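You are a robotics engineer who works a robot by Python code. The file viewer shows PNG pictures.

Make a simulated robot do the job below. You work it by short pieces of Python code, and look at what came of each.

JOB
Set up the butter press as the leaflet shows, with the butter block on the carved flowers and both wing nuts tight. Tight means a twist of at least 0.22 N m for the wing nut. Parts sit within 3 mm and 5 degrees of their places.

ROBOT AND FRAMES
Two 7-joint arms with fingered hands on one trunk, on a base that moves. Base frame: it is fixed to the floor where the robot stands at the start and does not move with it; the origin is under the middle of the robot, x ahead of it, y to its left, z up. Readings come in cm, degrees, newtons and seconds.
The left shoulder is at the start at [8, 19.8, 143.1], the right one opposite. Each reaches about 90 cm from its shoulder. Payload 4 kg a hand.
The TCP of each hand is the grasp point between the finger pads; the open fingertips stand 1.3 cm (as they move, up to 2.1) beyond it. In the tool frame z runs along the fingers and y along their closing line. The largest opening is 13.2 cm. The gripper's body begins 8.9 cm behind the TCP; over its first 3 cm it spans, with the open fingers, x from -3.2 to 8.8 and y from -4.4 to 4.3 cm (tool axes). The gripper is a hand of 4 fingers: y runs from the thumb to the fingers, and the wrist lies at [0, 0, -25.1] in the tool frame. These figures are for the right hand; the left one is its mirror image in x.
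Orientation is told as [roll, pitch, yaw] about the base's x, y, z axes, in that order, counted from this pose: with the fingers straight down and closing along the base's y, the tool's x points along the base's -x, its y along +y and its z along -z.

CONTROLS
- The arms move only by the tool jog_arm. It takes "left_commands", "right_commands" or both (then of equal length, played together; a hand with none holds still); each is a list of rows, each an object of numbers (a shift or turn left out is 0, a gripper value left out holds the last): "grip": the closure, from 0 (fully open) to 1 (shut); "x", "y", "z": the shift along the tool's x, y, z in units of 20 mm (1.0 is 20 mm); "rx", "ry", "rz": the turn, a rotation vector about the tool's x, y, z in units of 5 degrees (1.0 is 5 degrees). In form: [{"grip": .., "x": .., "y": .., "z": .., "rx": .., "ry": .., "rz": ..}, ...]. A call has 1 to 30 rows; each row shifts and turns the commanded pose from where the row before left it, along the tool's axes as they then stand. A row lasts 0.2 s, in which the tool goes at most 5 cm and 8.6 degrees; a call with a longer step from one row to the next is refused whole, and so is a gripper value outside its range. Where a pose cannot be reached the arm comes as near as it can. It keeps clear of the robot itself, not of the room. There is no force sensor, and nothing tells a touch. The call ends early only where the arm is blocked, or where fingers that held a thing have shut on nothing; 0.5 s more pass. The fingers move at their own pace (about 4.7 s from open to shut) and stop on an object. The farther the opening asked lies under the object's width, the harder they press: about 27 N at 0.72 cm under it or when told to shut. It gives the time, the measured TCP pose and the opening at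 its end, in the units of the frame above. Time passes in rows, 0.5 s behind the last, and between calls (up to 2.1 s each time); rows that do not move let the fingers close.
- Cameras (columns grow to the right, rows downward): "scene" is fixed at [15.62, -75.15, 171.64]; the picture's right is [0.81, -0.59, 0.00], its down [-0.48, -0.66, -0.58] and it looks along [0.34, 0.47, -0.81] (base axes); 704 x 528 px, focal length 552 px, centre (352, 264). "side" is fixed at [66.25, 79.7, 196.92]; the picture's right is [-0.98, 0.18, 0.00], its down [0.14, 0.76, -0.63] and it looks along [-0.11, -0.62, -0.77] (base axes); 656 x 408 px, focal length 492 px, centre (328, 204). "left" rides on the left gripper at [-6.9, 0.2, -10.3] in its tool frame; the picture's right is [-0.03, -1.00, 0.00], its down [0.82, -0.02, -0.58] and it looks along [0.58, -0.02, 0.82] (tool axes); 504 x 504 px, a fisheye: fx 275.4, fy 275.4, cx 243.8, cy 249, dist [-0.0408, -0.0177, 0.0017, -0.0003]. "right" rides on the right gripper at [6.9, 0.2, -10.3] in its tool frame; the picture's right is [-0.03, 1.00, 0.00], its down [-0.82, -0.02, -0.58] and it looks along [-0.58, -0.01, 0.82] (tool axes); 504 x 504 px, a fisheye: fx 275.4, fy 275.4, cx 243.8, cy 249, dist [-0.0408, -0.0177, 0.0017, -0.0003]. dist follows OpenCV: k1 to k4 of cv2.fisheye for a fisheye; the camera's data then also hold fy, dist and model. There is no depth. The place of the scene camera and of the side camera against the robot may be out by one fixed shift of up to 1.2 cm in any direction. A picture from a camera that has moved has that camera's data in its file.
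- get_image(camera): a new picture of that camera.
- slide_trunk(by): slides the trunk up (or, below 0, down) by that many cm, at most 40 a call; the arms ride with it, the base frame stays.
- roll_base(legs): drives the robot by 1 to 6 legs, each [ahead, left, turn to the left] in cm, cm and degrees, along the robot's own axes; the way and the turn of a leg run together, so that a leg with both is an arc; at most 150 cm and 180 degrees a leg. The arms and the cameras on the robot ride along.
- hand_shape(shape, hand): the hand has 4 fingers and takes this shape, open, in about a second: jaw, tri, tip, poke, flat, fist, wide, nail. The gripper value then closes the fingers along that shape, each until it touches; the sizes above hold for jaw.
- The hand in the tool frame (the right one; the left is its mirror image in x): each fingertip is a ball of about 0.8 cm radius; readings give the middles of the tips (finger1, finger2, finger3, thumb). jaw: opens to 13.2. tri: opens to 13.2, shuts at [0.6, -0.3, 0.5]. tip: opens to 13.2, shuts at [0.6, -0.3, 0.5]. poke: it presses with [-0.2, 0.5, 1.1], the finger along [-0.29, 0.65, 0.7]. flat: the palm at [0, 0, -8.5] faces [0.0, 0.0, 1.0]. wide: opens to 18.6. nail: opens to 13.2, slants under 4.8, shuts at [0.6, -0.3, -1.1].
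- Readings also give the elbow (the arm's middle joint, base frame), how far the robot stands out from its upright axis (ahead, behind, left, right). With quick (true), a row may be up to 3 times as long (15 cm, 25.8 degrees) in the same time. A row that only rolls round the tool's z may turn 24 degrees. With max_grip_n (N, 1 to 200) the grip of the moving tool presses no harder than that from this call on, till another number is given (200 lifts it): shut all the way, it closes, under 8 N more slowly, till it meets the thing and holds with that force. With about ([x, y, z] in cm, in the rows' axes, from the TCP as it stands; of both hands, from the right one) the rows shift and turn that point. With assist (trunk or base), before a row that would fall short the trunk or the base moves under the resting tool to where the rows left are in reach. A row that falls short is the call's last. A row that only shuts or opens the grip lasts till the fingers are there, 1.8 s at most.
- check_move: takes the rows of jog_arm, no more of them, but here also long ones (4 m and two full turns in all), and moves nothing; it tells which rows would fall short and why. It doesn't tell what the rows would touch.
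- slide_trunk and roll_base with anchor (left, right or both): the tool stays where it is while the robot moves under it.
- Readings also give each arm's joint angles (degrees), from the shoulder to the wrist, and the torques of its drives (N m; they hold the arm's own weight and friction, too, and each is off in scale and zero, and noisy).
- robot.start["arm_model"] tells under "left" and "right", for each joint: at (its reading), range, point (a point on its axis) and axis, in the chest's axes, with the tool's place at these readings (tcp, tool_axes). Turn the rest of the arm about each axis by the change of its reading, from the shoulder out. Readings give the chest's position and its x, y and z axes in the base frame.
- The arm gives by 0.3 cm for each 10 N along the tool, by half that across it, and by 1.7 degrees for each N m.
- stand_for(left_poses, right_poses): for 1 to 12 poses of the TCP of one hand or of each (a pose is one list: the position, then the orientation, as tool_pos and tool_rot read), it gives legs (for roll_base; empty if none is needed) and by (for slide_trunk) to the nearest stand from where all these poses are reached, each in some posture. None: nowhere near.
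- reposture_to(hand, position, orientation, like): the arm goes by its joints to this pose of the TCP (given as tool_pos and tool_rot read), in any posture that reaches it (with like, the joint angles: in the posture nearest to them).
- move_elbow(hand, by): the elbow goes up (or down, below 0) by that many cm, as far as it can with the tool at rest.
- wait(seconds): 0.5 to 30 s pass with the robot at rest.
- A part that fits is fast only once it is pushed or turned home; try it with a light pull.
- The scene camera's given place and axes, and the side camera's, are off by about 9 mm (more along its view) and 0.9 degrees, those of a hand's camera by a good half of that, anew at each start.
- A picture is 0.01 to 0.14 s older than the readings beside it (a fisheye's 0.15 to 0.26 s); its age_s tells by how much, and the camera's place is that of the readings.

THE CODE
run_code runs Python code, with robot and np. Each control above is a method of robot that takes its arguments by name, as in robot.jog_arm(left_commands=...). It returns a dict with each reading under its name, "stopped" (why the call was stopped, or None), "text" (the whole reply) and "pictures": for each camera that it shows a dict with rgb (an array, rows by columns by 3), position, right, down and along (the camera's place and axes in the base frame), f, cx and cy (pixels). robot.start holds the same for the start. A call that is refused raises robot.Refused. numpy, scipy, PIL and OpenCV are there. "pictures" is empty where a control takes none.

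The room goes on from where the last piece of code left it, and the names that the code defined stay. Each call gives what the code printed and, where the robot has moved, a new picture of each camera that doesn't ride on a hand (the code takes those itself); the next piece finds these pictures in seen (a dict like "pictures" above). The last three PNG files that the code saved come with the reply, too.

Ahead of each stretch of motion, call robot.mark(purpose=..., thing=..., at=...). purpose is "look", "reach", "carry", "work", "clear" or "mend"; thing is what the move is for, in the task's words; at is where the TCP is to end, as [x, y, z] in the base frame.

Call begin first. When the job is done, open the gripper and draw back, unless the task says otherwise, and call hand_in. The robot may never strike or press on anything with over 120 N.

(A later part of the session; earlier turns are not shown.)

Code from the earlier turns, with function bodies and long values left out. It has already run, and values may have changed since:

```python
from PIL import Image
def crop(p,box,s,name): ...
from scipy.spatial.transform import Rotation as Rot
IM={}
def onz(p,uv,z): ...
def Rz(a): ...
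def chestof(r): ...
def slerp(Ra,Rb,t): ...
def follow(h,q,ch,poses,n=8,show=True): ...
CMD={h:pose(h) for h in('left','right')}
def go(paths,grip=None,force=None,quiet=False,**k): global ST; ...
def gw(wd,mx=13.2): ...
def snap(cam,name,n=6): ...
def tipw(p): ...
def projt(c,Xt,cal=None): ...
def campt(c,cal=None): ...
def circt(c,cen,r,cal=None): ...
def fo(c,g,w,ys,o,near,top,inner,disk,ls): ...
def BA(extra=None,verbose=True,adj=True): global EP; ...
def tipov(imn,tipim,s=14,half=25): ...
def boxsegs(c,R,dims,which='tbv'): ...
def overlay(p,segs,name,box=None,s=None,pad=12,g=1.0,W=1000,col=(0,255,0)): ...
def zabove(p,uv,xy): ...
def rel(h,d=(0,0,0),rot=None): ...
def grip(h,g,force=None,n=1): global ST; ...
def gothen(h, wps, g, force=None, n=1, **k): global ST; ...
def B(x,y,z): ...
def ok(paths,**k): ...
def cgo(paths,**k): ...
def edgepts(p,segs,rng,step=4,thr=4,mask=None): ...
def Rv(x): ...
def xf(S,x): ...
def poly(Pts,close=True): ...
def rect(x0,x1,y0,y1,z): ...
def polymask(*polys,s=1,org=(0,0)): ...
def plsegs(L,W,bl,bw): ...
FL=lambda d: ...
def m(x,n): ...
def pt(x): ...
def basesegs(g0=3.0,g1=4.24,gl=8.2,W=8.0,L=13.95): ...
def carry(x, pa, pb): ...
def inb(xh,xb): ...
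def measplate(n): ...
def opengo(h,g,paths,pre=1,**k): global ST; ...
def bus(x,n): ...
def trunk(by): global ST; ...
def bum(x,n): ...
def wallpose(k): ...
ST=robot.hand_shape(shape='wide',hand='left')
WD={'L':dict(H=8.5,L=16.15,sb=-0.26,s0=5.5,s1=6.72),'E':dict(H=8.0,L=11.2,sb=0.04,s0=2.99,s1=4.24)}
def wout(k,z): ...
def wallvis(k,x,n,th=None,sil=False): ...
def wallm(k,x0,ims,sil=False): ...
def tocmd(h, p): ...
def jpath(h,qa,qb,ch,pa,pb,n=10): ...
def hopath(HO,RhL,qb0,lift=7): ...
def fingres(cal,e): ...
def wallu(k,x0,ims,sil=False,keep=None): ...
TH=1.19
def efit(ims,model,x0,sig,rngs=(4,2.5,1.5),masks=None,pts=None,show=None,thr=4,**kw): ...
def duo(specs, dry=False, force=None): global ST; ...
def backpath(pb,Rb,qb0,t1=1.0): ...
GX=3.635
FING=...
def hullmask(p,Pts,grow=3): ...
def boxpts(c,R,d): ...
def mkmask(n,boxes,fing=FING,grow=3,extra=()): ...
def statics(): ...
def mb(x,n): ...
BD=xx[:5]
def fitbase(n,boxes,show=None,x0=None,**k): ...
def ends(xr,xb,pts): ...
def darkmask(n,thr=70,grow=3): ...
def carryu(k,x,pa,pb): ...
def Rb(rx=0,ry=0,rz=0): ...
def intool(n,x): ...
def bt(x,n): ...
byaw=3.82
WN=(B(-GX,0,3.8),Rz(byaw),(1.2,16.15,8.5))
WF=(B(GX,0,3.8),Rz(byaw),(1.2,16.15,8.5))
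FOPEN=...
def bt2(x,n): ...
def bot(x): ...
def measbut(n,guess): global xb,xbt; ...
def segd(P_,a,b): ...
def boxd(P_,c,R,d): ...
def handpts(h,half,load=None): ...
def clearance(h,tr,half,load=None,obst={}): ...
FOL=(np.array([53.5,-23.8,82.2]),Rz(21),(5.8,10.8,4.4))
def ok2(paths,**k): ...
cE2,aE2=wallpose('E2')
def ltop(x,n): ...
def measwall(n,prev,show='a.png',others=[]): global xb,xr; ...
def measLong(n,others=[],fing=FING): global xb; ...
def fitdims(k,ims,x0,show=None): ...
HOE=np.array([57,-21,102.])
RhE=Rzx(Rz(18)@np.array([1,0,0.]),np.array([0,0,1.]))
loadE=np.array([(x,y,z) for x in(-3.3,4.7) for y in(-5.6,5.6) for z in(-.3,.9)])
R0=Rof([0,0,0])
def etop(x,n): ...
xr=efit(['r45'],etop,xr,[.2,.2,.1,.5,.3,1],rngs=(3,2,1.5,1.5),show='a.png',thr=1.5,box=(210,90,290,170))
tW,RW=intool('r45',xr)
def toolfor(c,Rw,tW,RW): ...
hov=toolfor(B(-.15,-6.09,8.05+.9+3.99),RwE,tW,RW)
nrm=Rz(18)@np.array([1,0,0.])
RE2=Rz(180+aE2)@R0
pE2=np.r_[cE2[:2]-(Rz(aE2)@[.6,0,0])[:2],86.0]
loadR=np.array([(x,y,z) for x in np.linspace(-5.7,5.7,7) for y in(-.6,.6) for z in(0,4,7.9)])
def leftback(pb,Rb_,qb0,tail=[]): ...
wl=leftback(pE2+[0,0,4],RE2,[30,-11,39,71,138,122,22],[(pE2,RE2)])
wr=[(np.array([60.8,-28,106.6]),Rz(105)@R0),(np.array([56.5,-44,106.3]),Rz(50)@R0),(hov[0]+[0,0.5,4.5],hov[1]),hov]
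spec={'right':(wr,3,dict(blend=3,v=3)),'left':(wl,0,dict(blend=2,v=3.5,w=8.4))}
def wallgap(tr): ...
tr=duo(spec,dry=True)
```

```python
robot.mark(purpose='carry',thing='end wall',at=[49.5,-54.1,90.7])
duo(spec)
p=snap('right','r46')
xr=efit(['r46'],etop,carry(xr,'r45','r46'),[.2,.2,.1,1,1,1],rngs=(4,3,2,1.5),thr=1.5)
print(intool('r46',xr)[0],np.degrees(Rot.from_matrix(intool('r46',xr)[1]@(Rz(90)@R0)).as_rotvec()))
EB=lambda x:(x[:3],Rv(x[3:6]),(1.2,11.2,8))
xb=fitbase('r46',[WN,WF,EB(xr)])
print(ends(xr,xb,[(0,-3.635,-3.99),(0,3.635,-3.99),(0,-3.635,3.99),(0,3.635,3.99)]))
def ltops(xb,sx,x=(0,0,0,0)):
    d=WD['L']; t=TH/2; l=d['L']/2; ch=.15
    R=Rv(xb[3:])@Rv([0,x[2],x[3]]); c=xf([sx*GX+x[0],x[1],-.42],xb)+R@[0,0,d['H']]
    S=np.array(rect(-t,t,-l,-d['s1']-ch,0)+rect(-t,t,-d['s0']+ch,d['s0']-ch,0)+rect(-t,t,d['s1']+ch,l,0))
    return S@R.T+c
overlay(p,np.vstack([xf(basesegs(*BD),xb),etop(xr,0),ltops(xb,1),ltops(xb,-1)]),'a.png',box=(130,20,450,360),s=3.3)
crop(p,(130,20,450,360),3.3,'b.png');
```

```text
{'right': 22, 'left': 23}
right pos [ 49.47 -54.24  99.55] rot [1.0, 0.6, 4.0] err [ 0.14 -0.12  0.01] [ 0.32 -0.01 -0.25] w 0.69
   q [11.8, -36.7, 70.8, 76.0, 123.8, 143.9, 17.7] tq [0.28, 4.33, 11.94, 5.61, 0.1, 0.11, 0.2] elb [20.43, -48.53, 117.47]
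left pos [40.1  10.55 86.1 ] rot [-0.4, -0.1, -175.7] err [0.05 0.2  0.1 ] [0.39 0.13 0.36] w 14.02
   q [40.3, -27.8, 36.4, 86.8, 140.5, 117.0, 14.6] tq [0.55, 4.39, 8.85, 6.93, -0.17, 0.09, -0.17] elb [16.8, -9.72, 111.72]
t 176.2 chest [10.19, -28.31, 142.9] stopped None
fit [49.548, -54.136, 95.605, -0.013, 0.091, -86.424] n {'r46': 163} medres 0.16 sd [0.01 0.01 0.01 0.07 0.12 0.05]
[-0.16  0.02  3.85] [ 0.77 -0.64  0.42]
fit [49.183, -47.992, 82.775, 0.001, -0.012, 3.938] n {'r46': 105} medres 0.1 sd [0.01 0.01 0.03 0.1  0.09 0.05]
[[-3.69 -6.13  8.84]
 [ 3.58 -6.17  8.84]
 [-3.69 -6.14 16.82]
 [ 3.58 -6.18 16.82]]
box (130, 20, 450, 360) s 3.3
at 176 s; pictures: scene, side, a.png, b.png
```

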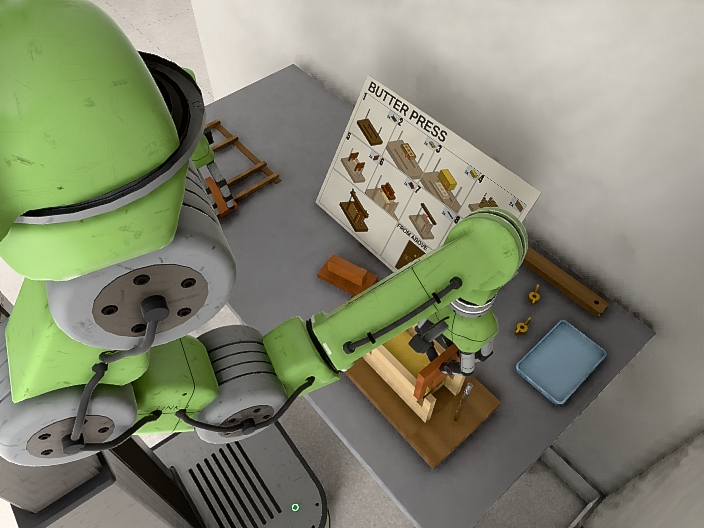

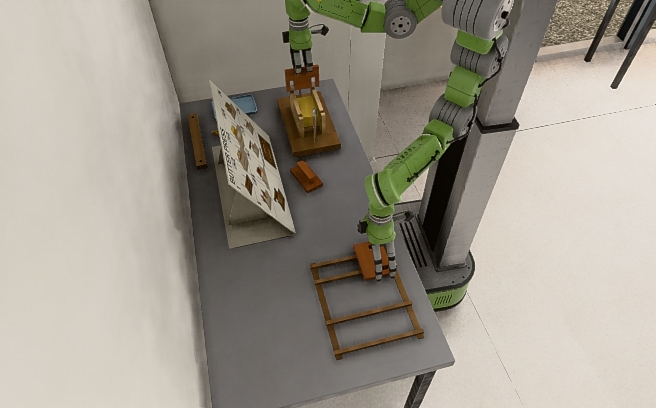

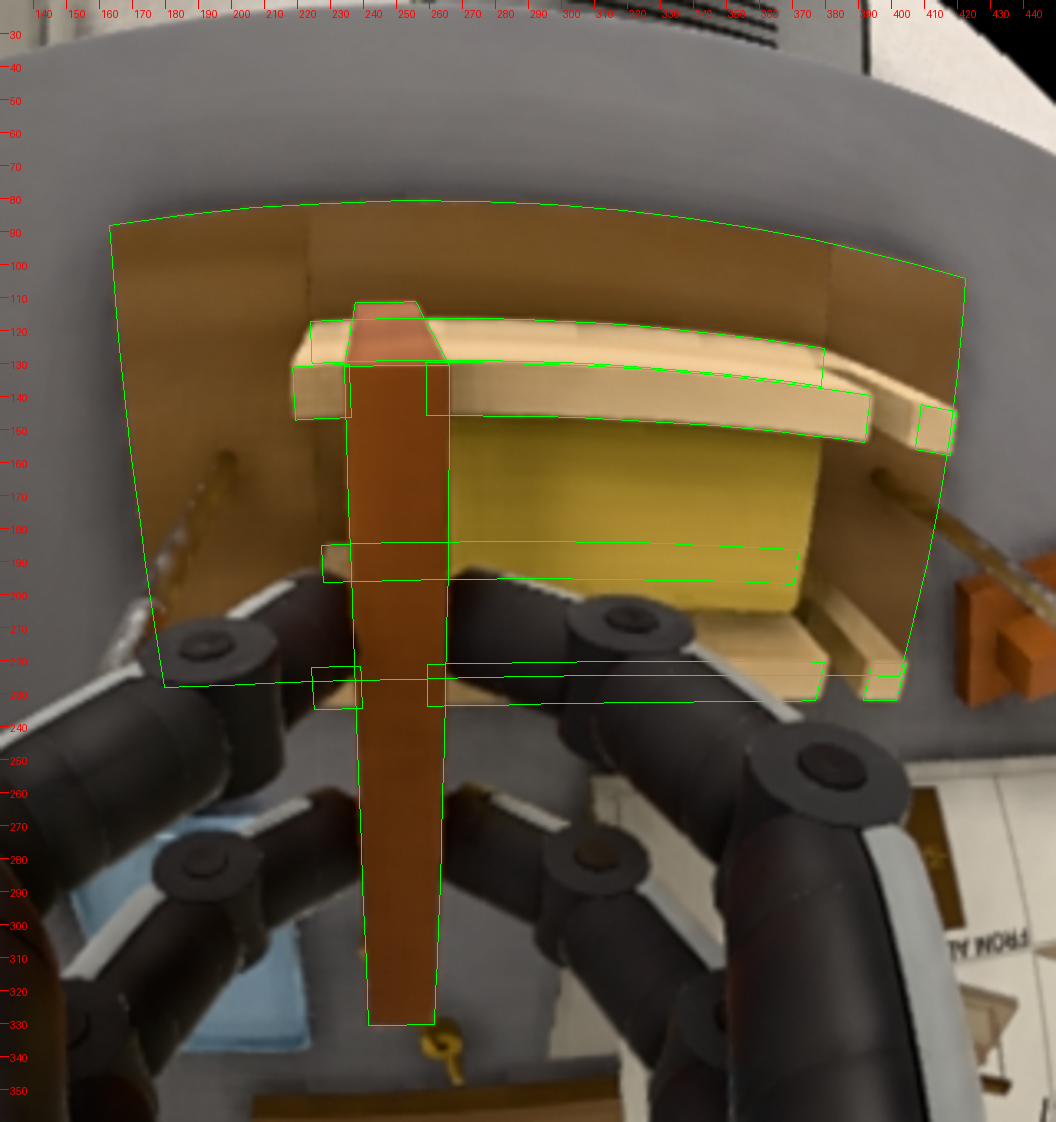

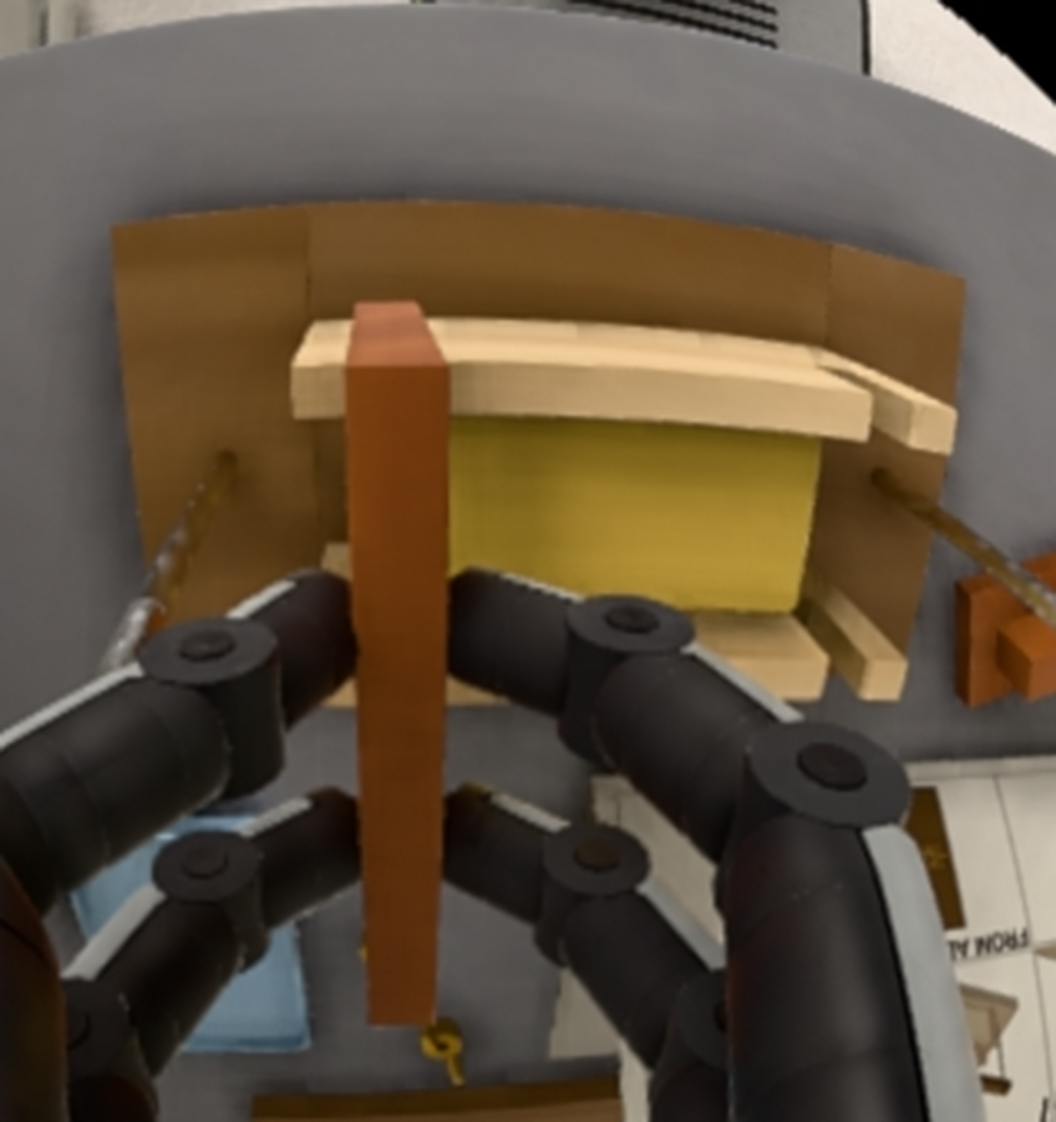

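```python
def measL2(n,xb,others=[],fing=FING):
    out={}
    for sx in(-1,1):
        m=lambda x,n_: ltops(xb,sx,x)
        x=efit([n],m,[0,0,0,0],[.04,.15,1,.3],masks={n:mkmask(n,others,fing=fing)},rngs=(3,2,1.5))
        print('wall',sx,'top x at y=-6,+6',[round(sx*GX+x[0]+8.46*np.radians(x[2])-yy*np.radians(x[3]),3) for yy in(-6.1,6.1)],'y',round(x[1],3)); out[sx]=x
    return out
LW=measL2('r46',xb,[EB(xr)])
for u in [(378.5,155),(373,204)]:
    q=onz(IM['r46'],u,xb[2]+6.05) if True else None
    print(Rv(xb[3:]).T@(np.ravel(q)-xb[:3]))
overlay(IM['r46'],np.vstack([ltops(xb,1,LW[1]),ltops(xb,-1,LW[-1])]),'a.png',box=(205,105,430,245),s=5);
```

```text
fit [-0.001, -0.016, -0.178, 0.028] n {'r46': 80} medres 0.12 sd [0.03 0.02 0.22 0.07]
wall -1 top x at y=-6,+6 [np.float64(-3.659), np.float64(-3.665)] y -0.016
fit [-0.002, 0.113, -0.432, -0.034] n {'r46': 19} medres 0.2 sd [0.03 0.03 0.24 0.15]
wall 1 top x at y=-6,+6 [np.float64(3.565), np.float64(3.572)] y 0.113
[-2.34  5.11  6.05]
[2.38 5.35 6.05]
box (205, 105, 430, 245) s 5
at 176 s; pictures: a.png
```

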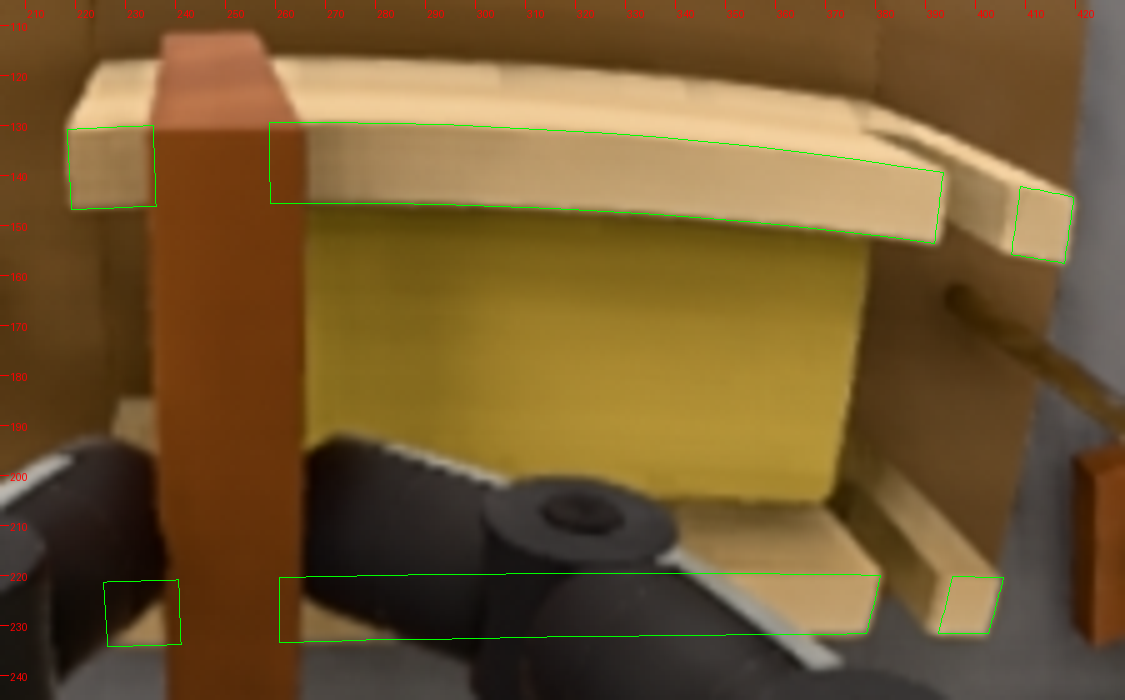

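```python
def measE(n,prev,others=[],show='a.png',box=(130,20,470,360)):
    global xr,xb,LW
    p=snap('right',n)
    xr=efit([n],etop,carry(xr,prev,n),[.2,.2,.2,1,1,1],rngs=(4,3,2,1.5),thr=1.5)
    print('in tool',intool(n,xr)[0],np.degrees(Rot.from_matrix(intool(n,xr)[1]@(Rz(90)@R0)).as_rotvec()))
    xb=fitbase(n,[WN,WF,EB(xr)]+others)
    print(ends(xr,xb,[(0,-3.635,-3.99),(0,3.635,-3.99),(0,-3.635,3.99),(0,3.635,3.99)]))
    LW=measL2(n,xb,[EB(xr)]+others)
    overlay(p,np.vstack([xf(basesegs(*BD),xb)[:4],etop(xr,0),ltops(xb,1,LW[1]),ltops(xb,-1,LW[-1])]),show,box=box,s=3.2)
Bd=lambda *d: Rz(byaw)@np.array(d,float)
go({'right':[rel('right',Bd(.02,.09,-.7),Rb(0,0,.5)),rel('right',Bd(.0,.09,-4.25),Rb(0,0,.5))]},v=.8,blend=.3)
measE('r47','r46')
```

```text
8 rows
right pos [ 49.49 -54.18  95.21] rot [0.9, 0.6, 4.4] err [ 0.16 -0.15 -0.08] [ 0.22 -0.01 -0.35] w 0.69
   q [11.6, -33.1, 61.1, 77.7, 130.1, 135.4, 23.7] tq [0.45, 4.61, 10.88, 5.78, 0.1, 0.08, 0.23] elb [19.88, -48.49, 115.94]
t 178.3 chest [10.18, -28.31, 142.9] stopped None
fit [49.623, -53.884, 91.408, 0.022, 0.141, -85.959] n {'r47': 159} medres 0.15 sd [0.01 0.01 0.01 0.07 0.11 0.05]
in tool [-0.16  0.02  3.83] [ 0.67 -0.68  0.38]
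fit [49.283, -47.893, 82.704, -0.001, -0.035, 3.913] n {'r47': 116} medres 0.11 sd [0.01 0.01 0.02 0.1  0.09 0.04]
[[-3.7  -6.    4.71]
 [ 3.57 -5.98  4.71]
 [-3.7  -6.02 12.69]
 [ 3.57 -6.   12.69]]
fit [-0.005, -0.004, -0.212, -0.01] n {'r47': 99} medres 0.12 sd [0.03 0.01 0.22 0.05]
wall -1 top x at y=-6,+6 [np.float64(-3.673), np.float64(-3.671)] y -0.004
fit [-0.003, 0.052, -0.385, -0.039] n {'r47': 19} medres 0.17 sd [0.03 0.03 0.23 0.12]
wall 1 top x at y=-6,+6 [np.float64(3.571), np.float64(3.579)] y 0.052
box (130, 20, 470, 360) s 3.2
at 178 s; pictures: scene, side, a.png
```

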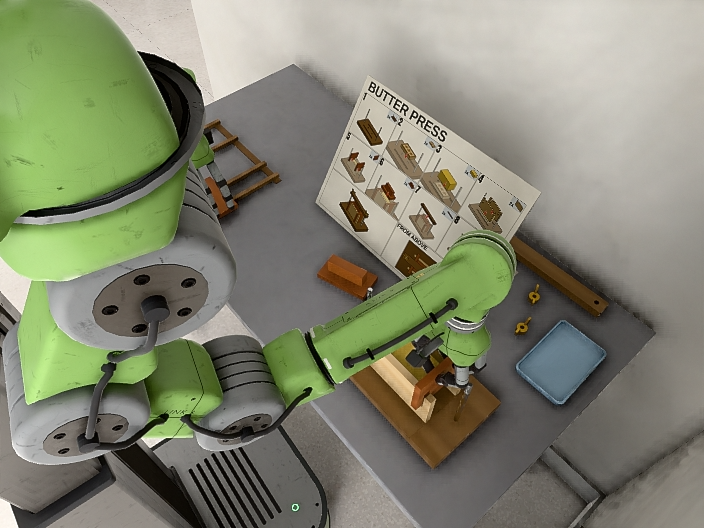

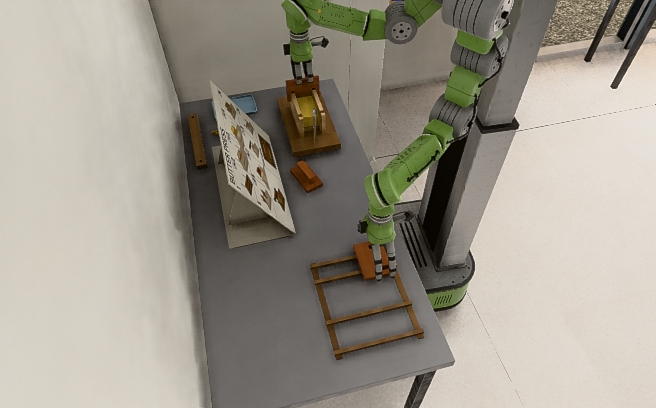

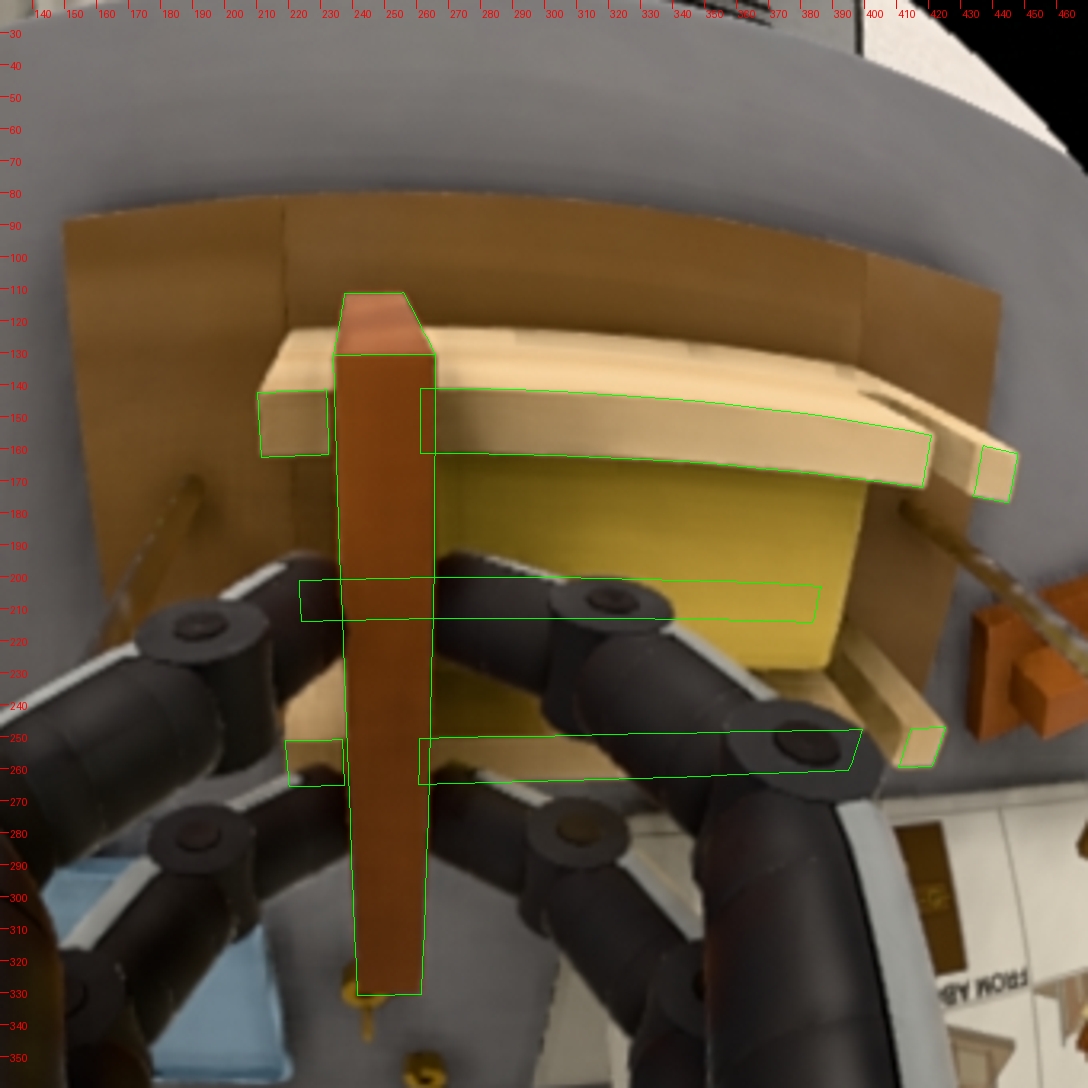

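```python
go({'right':[rel('right',Bd(.03,-.07,-.35)),rel('right',Bd(.03,-.08,-1.3))]},v=.35,blend=.1)
measE('r48','r47')
```

```text
7 rows
right pos [ 49.52 -54.08  94.03] rot [0.9, 0.6, 4.4] err [0.16 0.03 0.04] [ 0.22 -0.01 -0.35] w 0.69
   q [11.6, -32.1, 58.4, 77.7, 131.9, 132.7, 25.5] tq [0.66, 4.43, 10.99, 6.07, 0.07, 0.04, 0.18] elb [19.69, -48.27, 115.19]
t 179.7 chest [10.19, -28.32, 142.9] stopped None
fit [49.675, -53.922, 90.029, 0.059, 0.174, -85.976] n {'r48': 161} medres 0.11 sd [0.01 0.01 0.02 0.07 0.11 0.05]
in tool [-0.16  0.02  3.83] [ 0.69 -0.72  0.4 ]
fit [49.345, -47.848, 82.512, -0.012, -0.04, 3.894] n {'r48': 120} medres 0.12 sd [0.01 0.02 0.02 0.1  0.09 0.04]
[[-3.71 -6.08  3.52]
 [ 3.56 -6.06  3.53]
 [-3.71 -6.1  11.5 ]
 [ 3.56 -6.09 11.51]]
fit [-0.008, -0.005, -0.238, -0.024] n {'r48': 105} medres 0.12 sd [0.03 0.01 0.22 0.05]
wall -1 top x at y=-6,+6 [np.float64(-3.681), np.float64(-3.675)] y -0.005
fit [-0.002, 0.069, -0.376, -0.059] n {'r48': 7} medres 0.15 sd [0.03 0.04 0.27 0.19]
wall 1 top x at y=-6,+6 [np.float64(3.571), np.float64(3.583)] y 0.069
box (130, 20, 470, 360) s 3.2
at 180 s; pictures: scene, side, a.png
```

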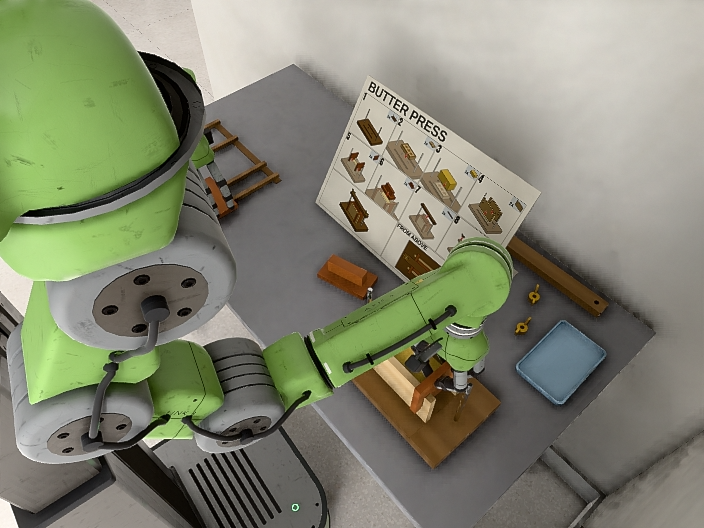

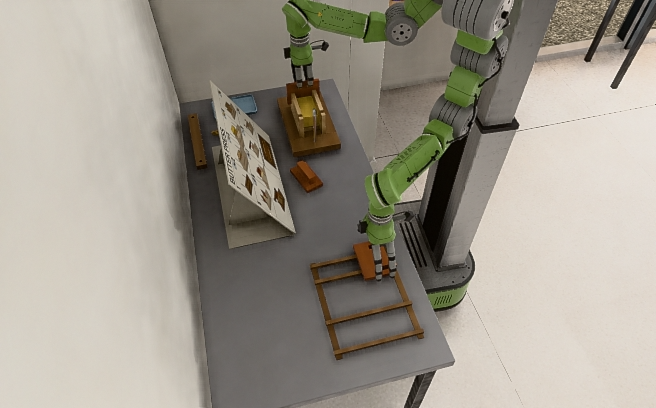

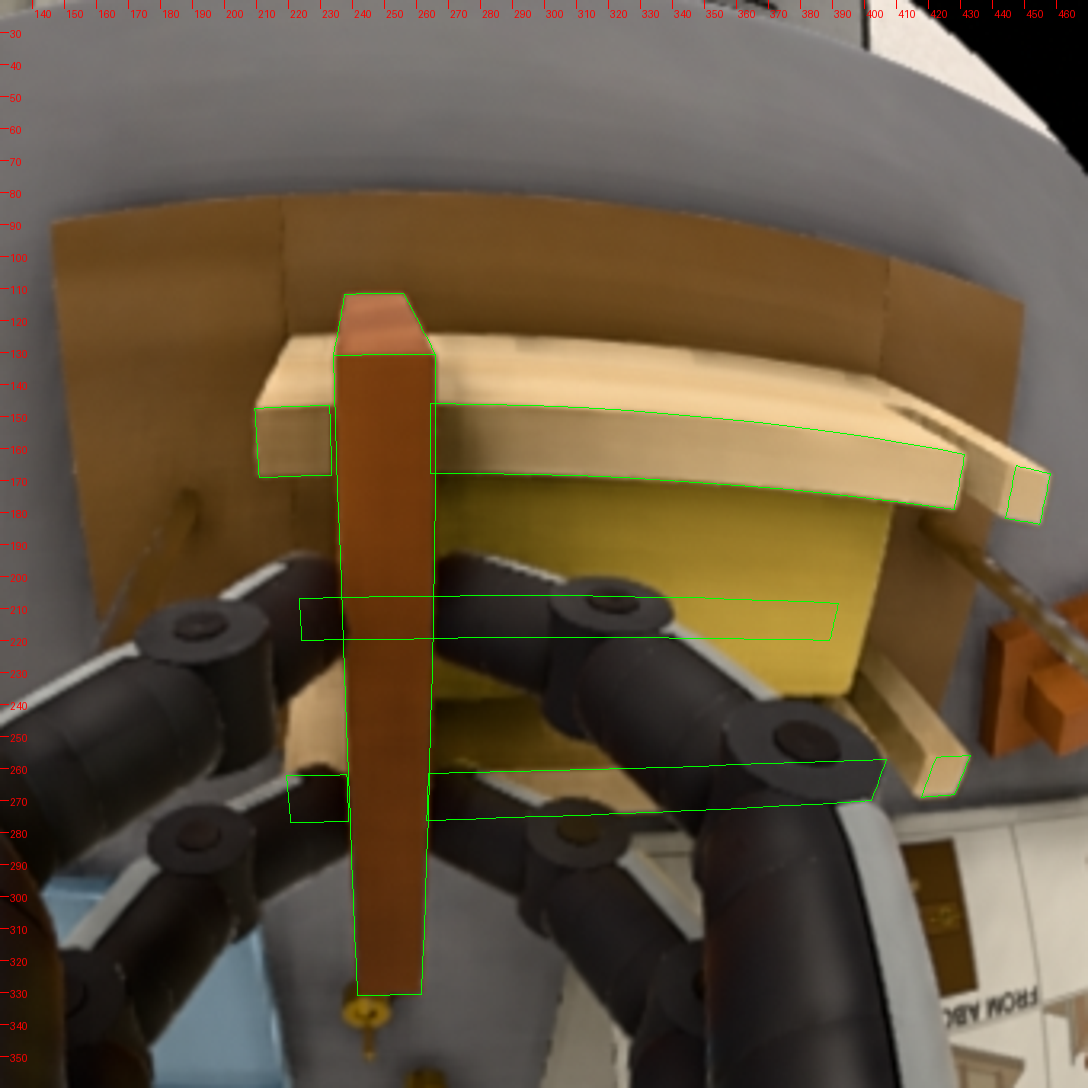

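```python
go({'right':[rel('right',Bd(.05,-.04,-3.42))]},v=.45,blend=.1)
print(ST['right_fingertips'])
measE('r49','r48',box=(110,20,500,380))
```

```text
11 rows
right pos [ 49.61 -54.08  90.63] rot [0.8, 0.5, 4.4] err [0.19 0.06 0.06] [ 0.12 -0.12 -0.34] w 0.7
   q [11.6, -29.1, 52.0, 76.9, 136.5, 125.4, 30.1] tq [-0.34, 4.86, 9.76, 4.9, 0.22, -0.07, 0.2] elb [19.74, -48.18, 114.26]
t 182.1 chest [10.16, -28.31, 142.91] stopped None
[[1.8, 1.24, 0.48], [-1.75, 1.11, 0.51], [-1.77, -0.99, 0.5], [1.87, -1.05, 0.44]]
fit [49.696, -53.995, 86.704, 0.01, 0.032, -85.985] n {'r49': 155} medres 0.12 sd [0.01 0.01 0.01 0.07 0.11 0.05]
in tool [-0.16  0.02  3.85] [ 0.73 -0.67  0.44]
fit [49.29, -47.888, 82.673, -0.002, -0.076, 3.939] n {'r49': 136} medres 0.15 sd [0.   0.02 0.02 0.1  0.09 0.03]
[[-3.65 -6.12  0.05]
 [ 3.62 -6.11  0.04]
 [-3.64 -6.13  8.03]
 [ 3.63 -6.12  8.02]]
fit [-0.018, -0.007, -0.143, 0.064] n {'r49': 128} medres 0.15 sd [0.03 0.01 0.21 0.04]
wall -1 top x at y=-6,+6 [np.float64(-3.667), np.float64(-3.681)] y -0.007
fit [-0.006, 0.0, -0.466, -0.102] n {'r49': 32} medres 0.17 sd [0.03 0.01 0.24 0.12]
wall 1 top x at y=-6,+6 [np.float64(3.55), np.float64(3.571)] y 0.0
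box (110, 20, 500, 380) s 3.2
at 182 s; pictures: scene, side, a.png
```

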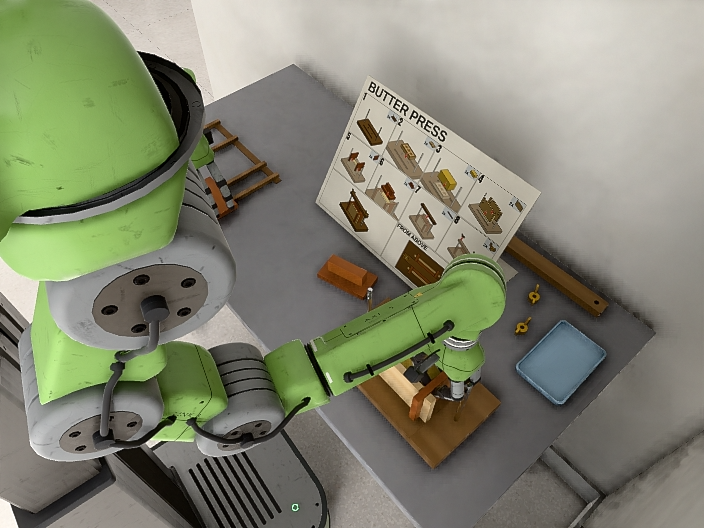

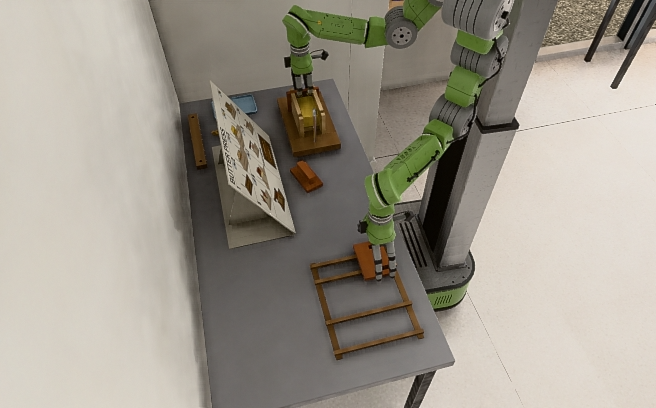

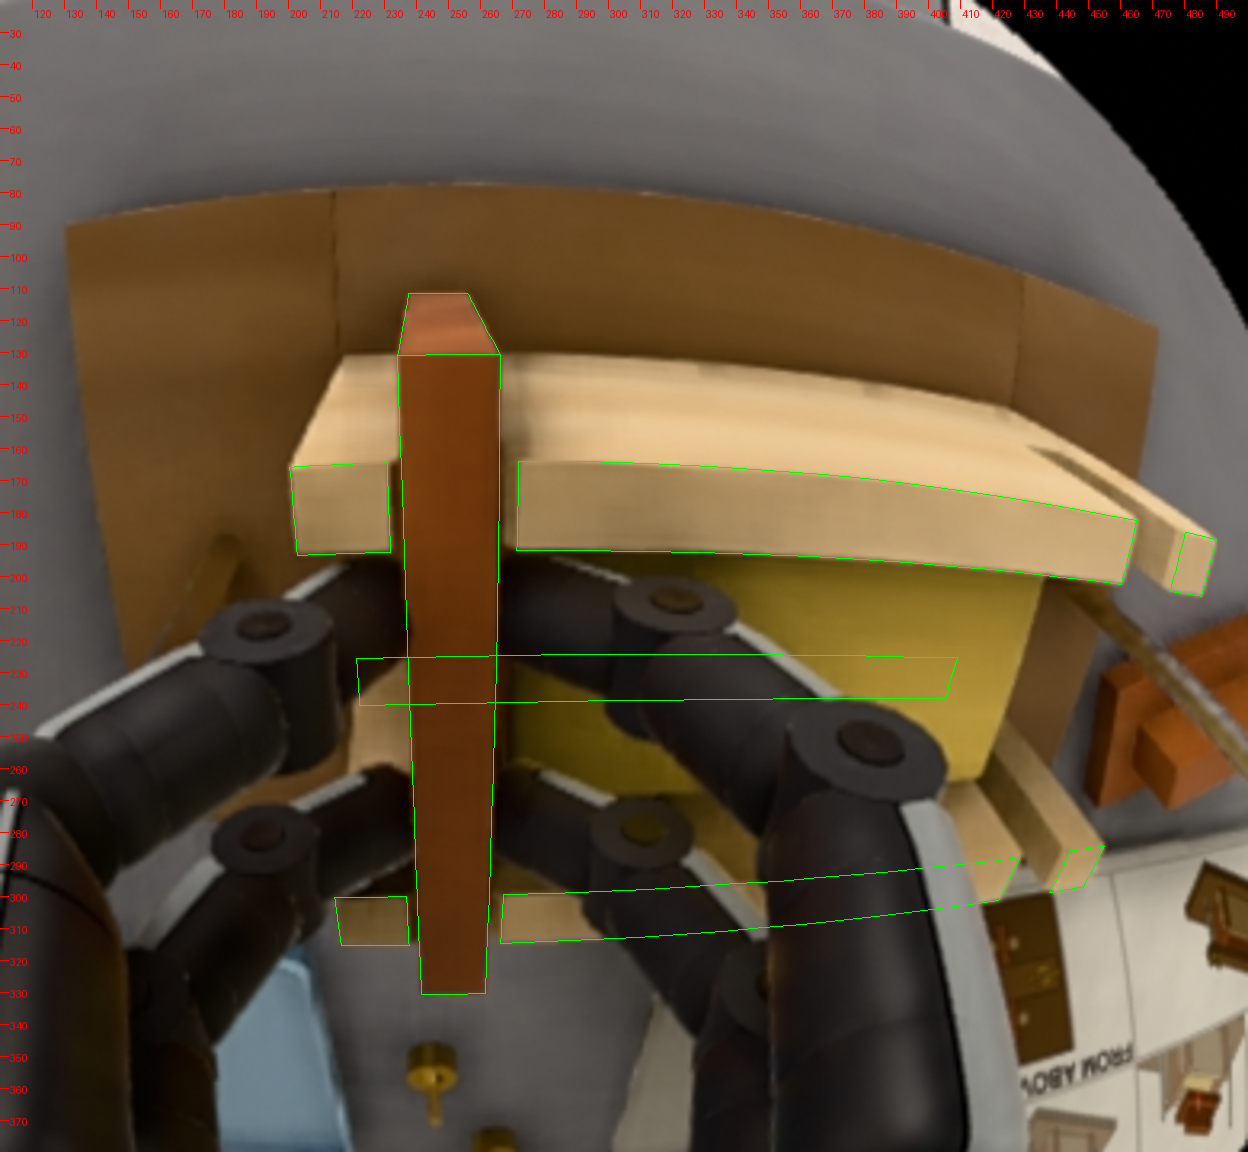

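```python
WE1=(B(0,-6.09,4),Rz(byaw),(11.2,1.2,8))
p=snap('left','l28')
x0=np.r_[cE2[:2],82.05,0,0,aE2]
xw=efit(['l28'],wallm('E',x0,['l28']),x0,[.4,.4,.2,.3,.3,3],rngs=(8,5,3,1.5),show='a.png')
print(intool('l28',xw), ST['left_fingertips'])
Image.fromarray(p['rgb']).resize((1008,1008),Image.LANCZOS).save('b.png')
```

```text
fit [40.75, 10.348, 81.969, 0.037, 0.022, 3.898] n {'l28': 310} medres 0.14 sd [0.   0.   0.01 0.1  0.09 0.05]
box (122, 125, 374, 289) s 4
(array([0.54, 0.12, 4.13]), array([[ 1.  ,  0.  ,  0.  ],
       [ 0.  , -1.  , -0.01],
       [ 0.  ,  0.01, -1.  ]])) [[-1.77, 7.94, 0.19], [1.73, 7.93, 0.19], [1.81, -7.91, 0.24], [-1.73, -7.91, 0.16]]
at 182 s; pictures: a.png, b.png
```

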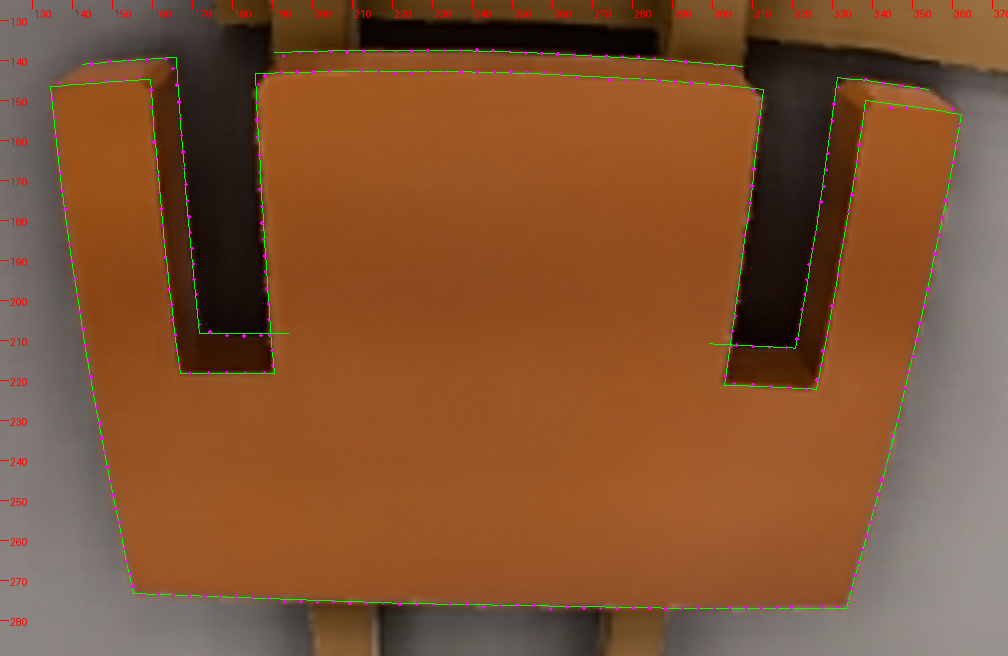

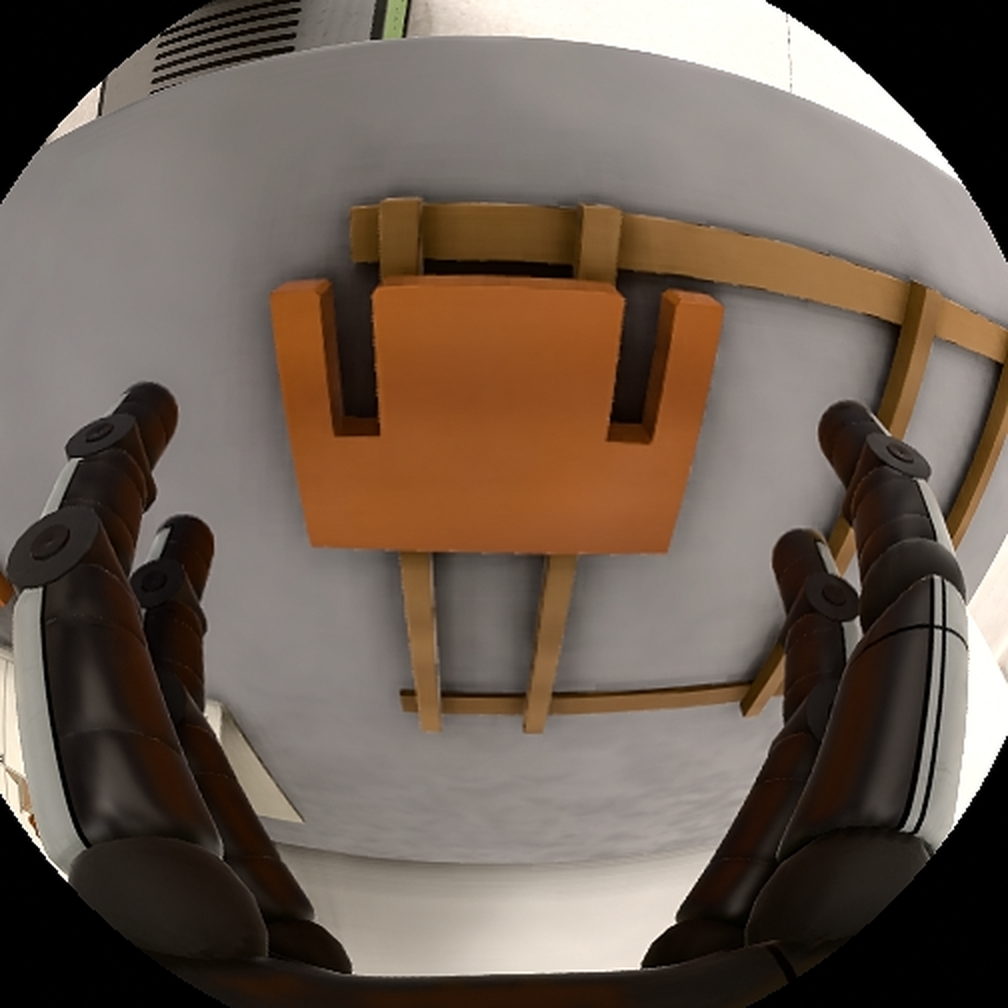

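```python
robot.mark(purpose='clear',thing='end wall',at=[56.5,-43,107.5])
grip('right',gw(2.9))
dl=CMD['left'][1]@np.array([-.1,.12,3.79])
duo({'right':([rel('right',(0,0,11)),(np.array([56.5,-43,107.5]),Rz(104)@R0)],0,dict(blend=2,v=2.5,w=8.4)),'left':([rel('left',dl)],8,dict(v=.8))})
robot.mark(purpose='reach',thing='end wall',at=[40.1,10.3,82.3])
grip('left',1.0,15)
p=snap('left','l29'); xw=efit(['l29'],wallm('E',xw,['l29']),xw,[.4,.4,.2,1,1,3],rngs=(8,5,3,1.5),show='a.png'); print(intool('l29',xw))
p=snap('right','r50'); xb=fitbase('r50',[WN,WF,WE1],fing=FOPEN); 
overlay(p,np.vstack([xf(basesegs(*BD),xb)[:4],ltops(xb,1),ltops(xb,-1),xf(rect(-5.6,5.6,-6.09-.595,-6.09+.595,8.0),xb)]),'b.png',pad=30);
```

```text
right pos [ 49.6  -54.1   90.57] rot [0.9, 0.5, 4.4] err [ 0.18  0.04 -0.  ] [ 0.22 -0.11 -0.34] w 3.11
   q [11.6, -29.1, 51.9, 77.0, 136.7, 125.2, 30.2] tq [0.24, 4.47, 10.89, 5.18, 0.07, 0.09, 0.19] elb [19.88, -48.22, 114.29]
t 183.5 chest [10.18, -28.31, 142.9] stopped None
   tips [[1.86, 2.35, 0.44], [-1.82, 2.27, 0.49], [-1.83, -2.34, 0.57], [1.94, -2.21, 0.51]]
{'right': 19, 'left': 16}
right pos [ 56.63 -43.03 107.42] rot [0.2, -0.1, 103.6] err [ 0.13 -0.03 -0.08] [ 0.05  0.22 -0.4 ] w 3.11
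   q [-7.2, -25.9, 90.5, 48.8, 118.2, 150.1, -68.2] tq [0.63, 7.06, 12.87, 5.43, 0.15, 0.01, 0.18] elb [27.54, -46.92, 123.79]
left pos [40.12 10.31 82.14] rot [-0.4, -0.1, -175.7] err [ 0.16  0.09 -0.07] [0.39 0.13 0.36] w 14.02
   q [40.3, -25.9, 32.9, 82.1, 145.3, 107.9, 19.3] tq [-0.07, 4.2, 8.76, 6.66, -0.14, 0.23, -0.15] elb [16.73, -9.59, 111.58]
t 187.6 chest [10.23, -28.28, 142.88] stopped None
left pos [40.13 10.31 82.14] rot [-0.4, -0.1, -175.7] err [ 0.17  0.09 -0.07] [0.39 0.13 0.36] w 10.85
   q [40.3, -25.9, 32.9, 82.1, 145.2, 107.9, 19.4] tq [0.24, 4.74, 9.1, 6.61, -0.01, 0.16, -0.12] elb [16.73, -9.59, 111.58]
t 189.6 chest [10.22, -28.29, 142.88] stopped None
   tips [[-1.76, 5.94, 0.57], [1.84, 5.93, 0.47], [1.77, -6.28, 0.62], [-1.85, -6.3, 0.62]]
fit [40.659, 10.565, 82.038, 0.039, 0.108, 4.185] n {'l29': 377} medres 0.13 sd [0.   0.   0.   0.06 0.05 0.04]
box (93, 150, 414, 340) s 3
(array([ 0.69, -0.17,  0.28]), array([[ 1.  , -0.  ,  0.  ],
       [-0.  , -1.  , -0.01],
       [ 0.  ,  0.01, -1.  ]]))
fit [49.174, -47.942, 82.747, -0.022, 0.029, 3.737] n {'r50': 88} medres 0.15 sd [0.01 0.02 0.03 0.1  0.1  0.06]
box (237, 15, 418, 234) s 4
at 190 s; pictures: scene, side, a.png, b.png
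```

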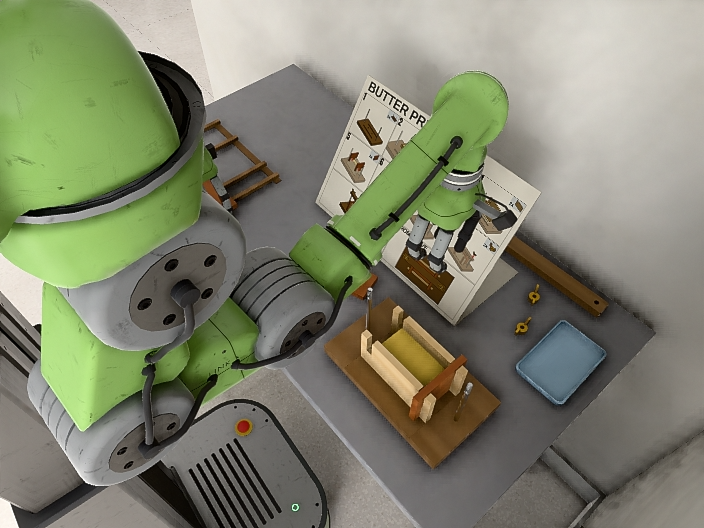

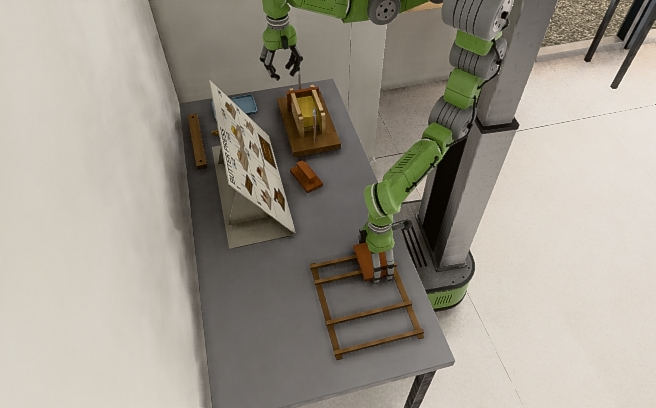

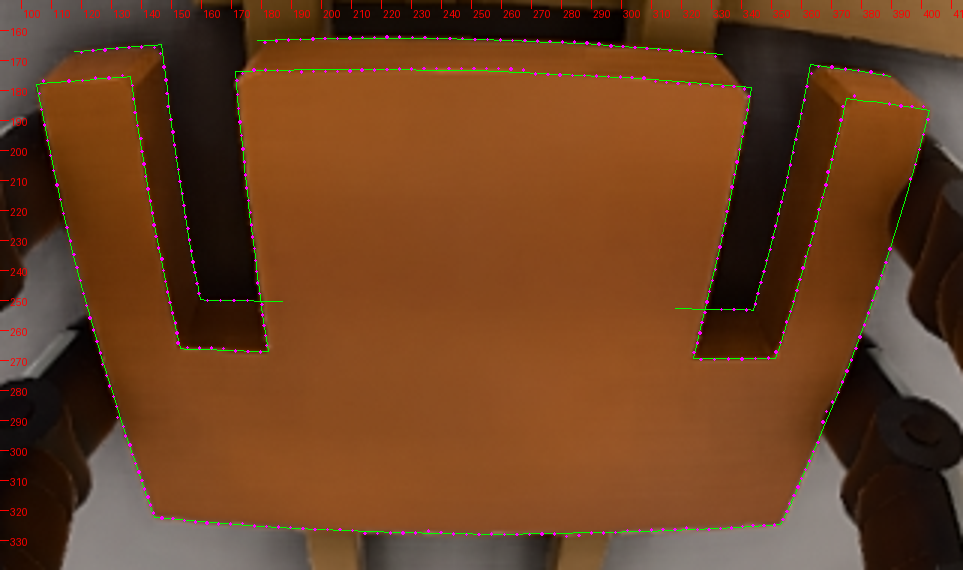

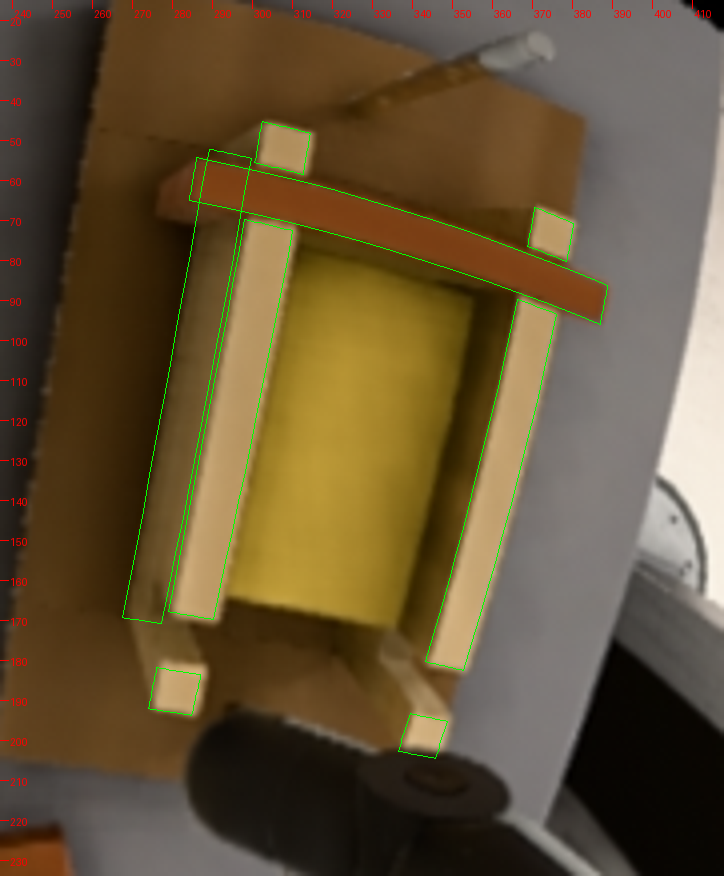

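```python
jp=hopath(HOE,RhE,[-55,-22,16,87,63,85,164])
tg=np.array([57.1,-20.9,108.9]); Rg=Rv([.7,-.3,18.1])@Rz(90)@R0
spec={'left':(jp,0,dict(blend=3,v=3.5,w=8.4)),'right':([(np.array([57,-35,111]),Rg),(tg+[0,-2,1.8],Rg),(tg,Rg)],14,dict(blend=3))}
tr=duo(spec,dry=True)
clearance('left',tr['left'][3:],7.5,loadE,{'fol':FOL})
for a,b in zip(tr['right'][14:],tr['left'][14:]):
    A=a[0]+handpts('right',3)@a[1].T; cw=b[0]+b[1]@[.69,-.17,.3]; print(boxd(A,cw,b[1],(8,11.2,1.2)).min().round(1),end=' ')
robot.mark(purpose='carry',thing='end wall',at=[57,-21,102])
duo(spec)
p=snap('left','l30'); x0=carryu('E',xw,'l29','l30')
xu=efit(['l30'],wallu('E',x0,['l30']),x0,[.3,.3,.3,3,3,3],rngs=(6,4,2.5,1.5),show='b.png')
def etop0(x,n): S=etop(x,n); return S[[0,3,6,7,9,10,12,13]]
p=snap('right','r51'); x1=xu.copy(); x1[:3]+=[-.02,.17,-.18]
xr=efit(['r51'],etop0,x1,[.2,.2,.2,.3,.3,1],rngs=(2.5,1.5,1.5),show='a.png',thr=1.5,box=(160,80,340,340))
tt=intool('r51',np.r_[xf([0,0,3.99],xr),xr[3:]]); print(tt,ST['right_fingertips'])
```

```text
[ 40. -32.  44.  87. 137. 123.  11.] [-53. -22.  16.  87.  62.  85. 165.] 0.0
{'left': 21, 'right': 24}
{'rodL': 7.8, 'rodR': 29.4, 'leaf': 8.3, 'zmin': 88.7, 'fol': 8.5}
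29.7 24.5 18.2 11.9 5.9 3.0 2.9 2.8 2.5 2.4 {'left': 21, 'right': 24}
left pos [ 57.14 -21.02 101.92] rot [-52.8, 89.7, 145.1] err [ 0.14 -0.02 -0.08] [ 0.17  0.25 -0.1 ] w 10.76
   q [-53.5, -21.3, 15.1, 87.4, 62.5, 84.9, 164.5] tq [0.32, 3.96, 7.81, 6.83, -1.28, -0.09, -0.24] elb [15.49, -5.22, 110.17]
right pos [ 57.28 -20.89 108.94] rot [-0.2, -0.9, 107.7] err [0.18 0.01 0.04] [ 0.16  0.16 -0.4 ] w 3.11
   q [-34.3, 1.7, 75.2, 35.5, 122.5, 145.7, -41.4] tq [0.48, 11.67, 13.35, 5.35, 0.1, 0.01, 0.24] elb [32.61, -37.94, 125.77]
t 194.9 chest [10.26, -28.19, 143.03] stopped None
fit [57.541, -20.836, 102.66, 0.232, -0.063, 17.564] n {'l30': 371} medres 0.22 sd [0.   0.   0.   0.04 0.06 0.07]
box (93, 150, 414, 340) s 3
fit [57.536, -20.785, 102.615, 0.261, -0.115, 17.867] n {'r51': 38} medres 0.26 sd [0.02 0.03 0.04 0.24 0.25 0.14]
box (160, 80, 340, 340) s 4
(array([-0.1 , -0.26,  2.43]), array([[-0.  , -1.  , -0.01],
       [-1.  ,  0.  , -0.  ],
       [ 0.  ,  0.01, -1.  ]])) [[1.86, 2.35, 0.44], [-1.82, 2.27, 0.49], [-1.83, -2.34, 0.57], [1.94, -2.21, 0.51]]
at 195 s; pictures: scene, side, b.png, a.png
```

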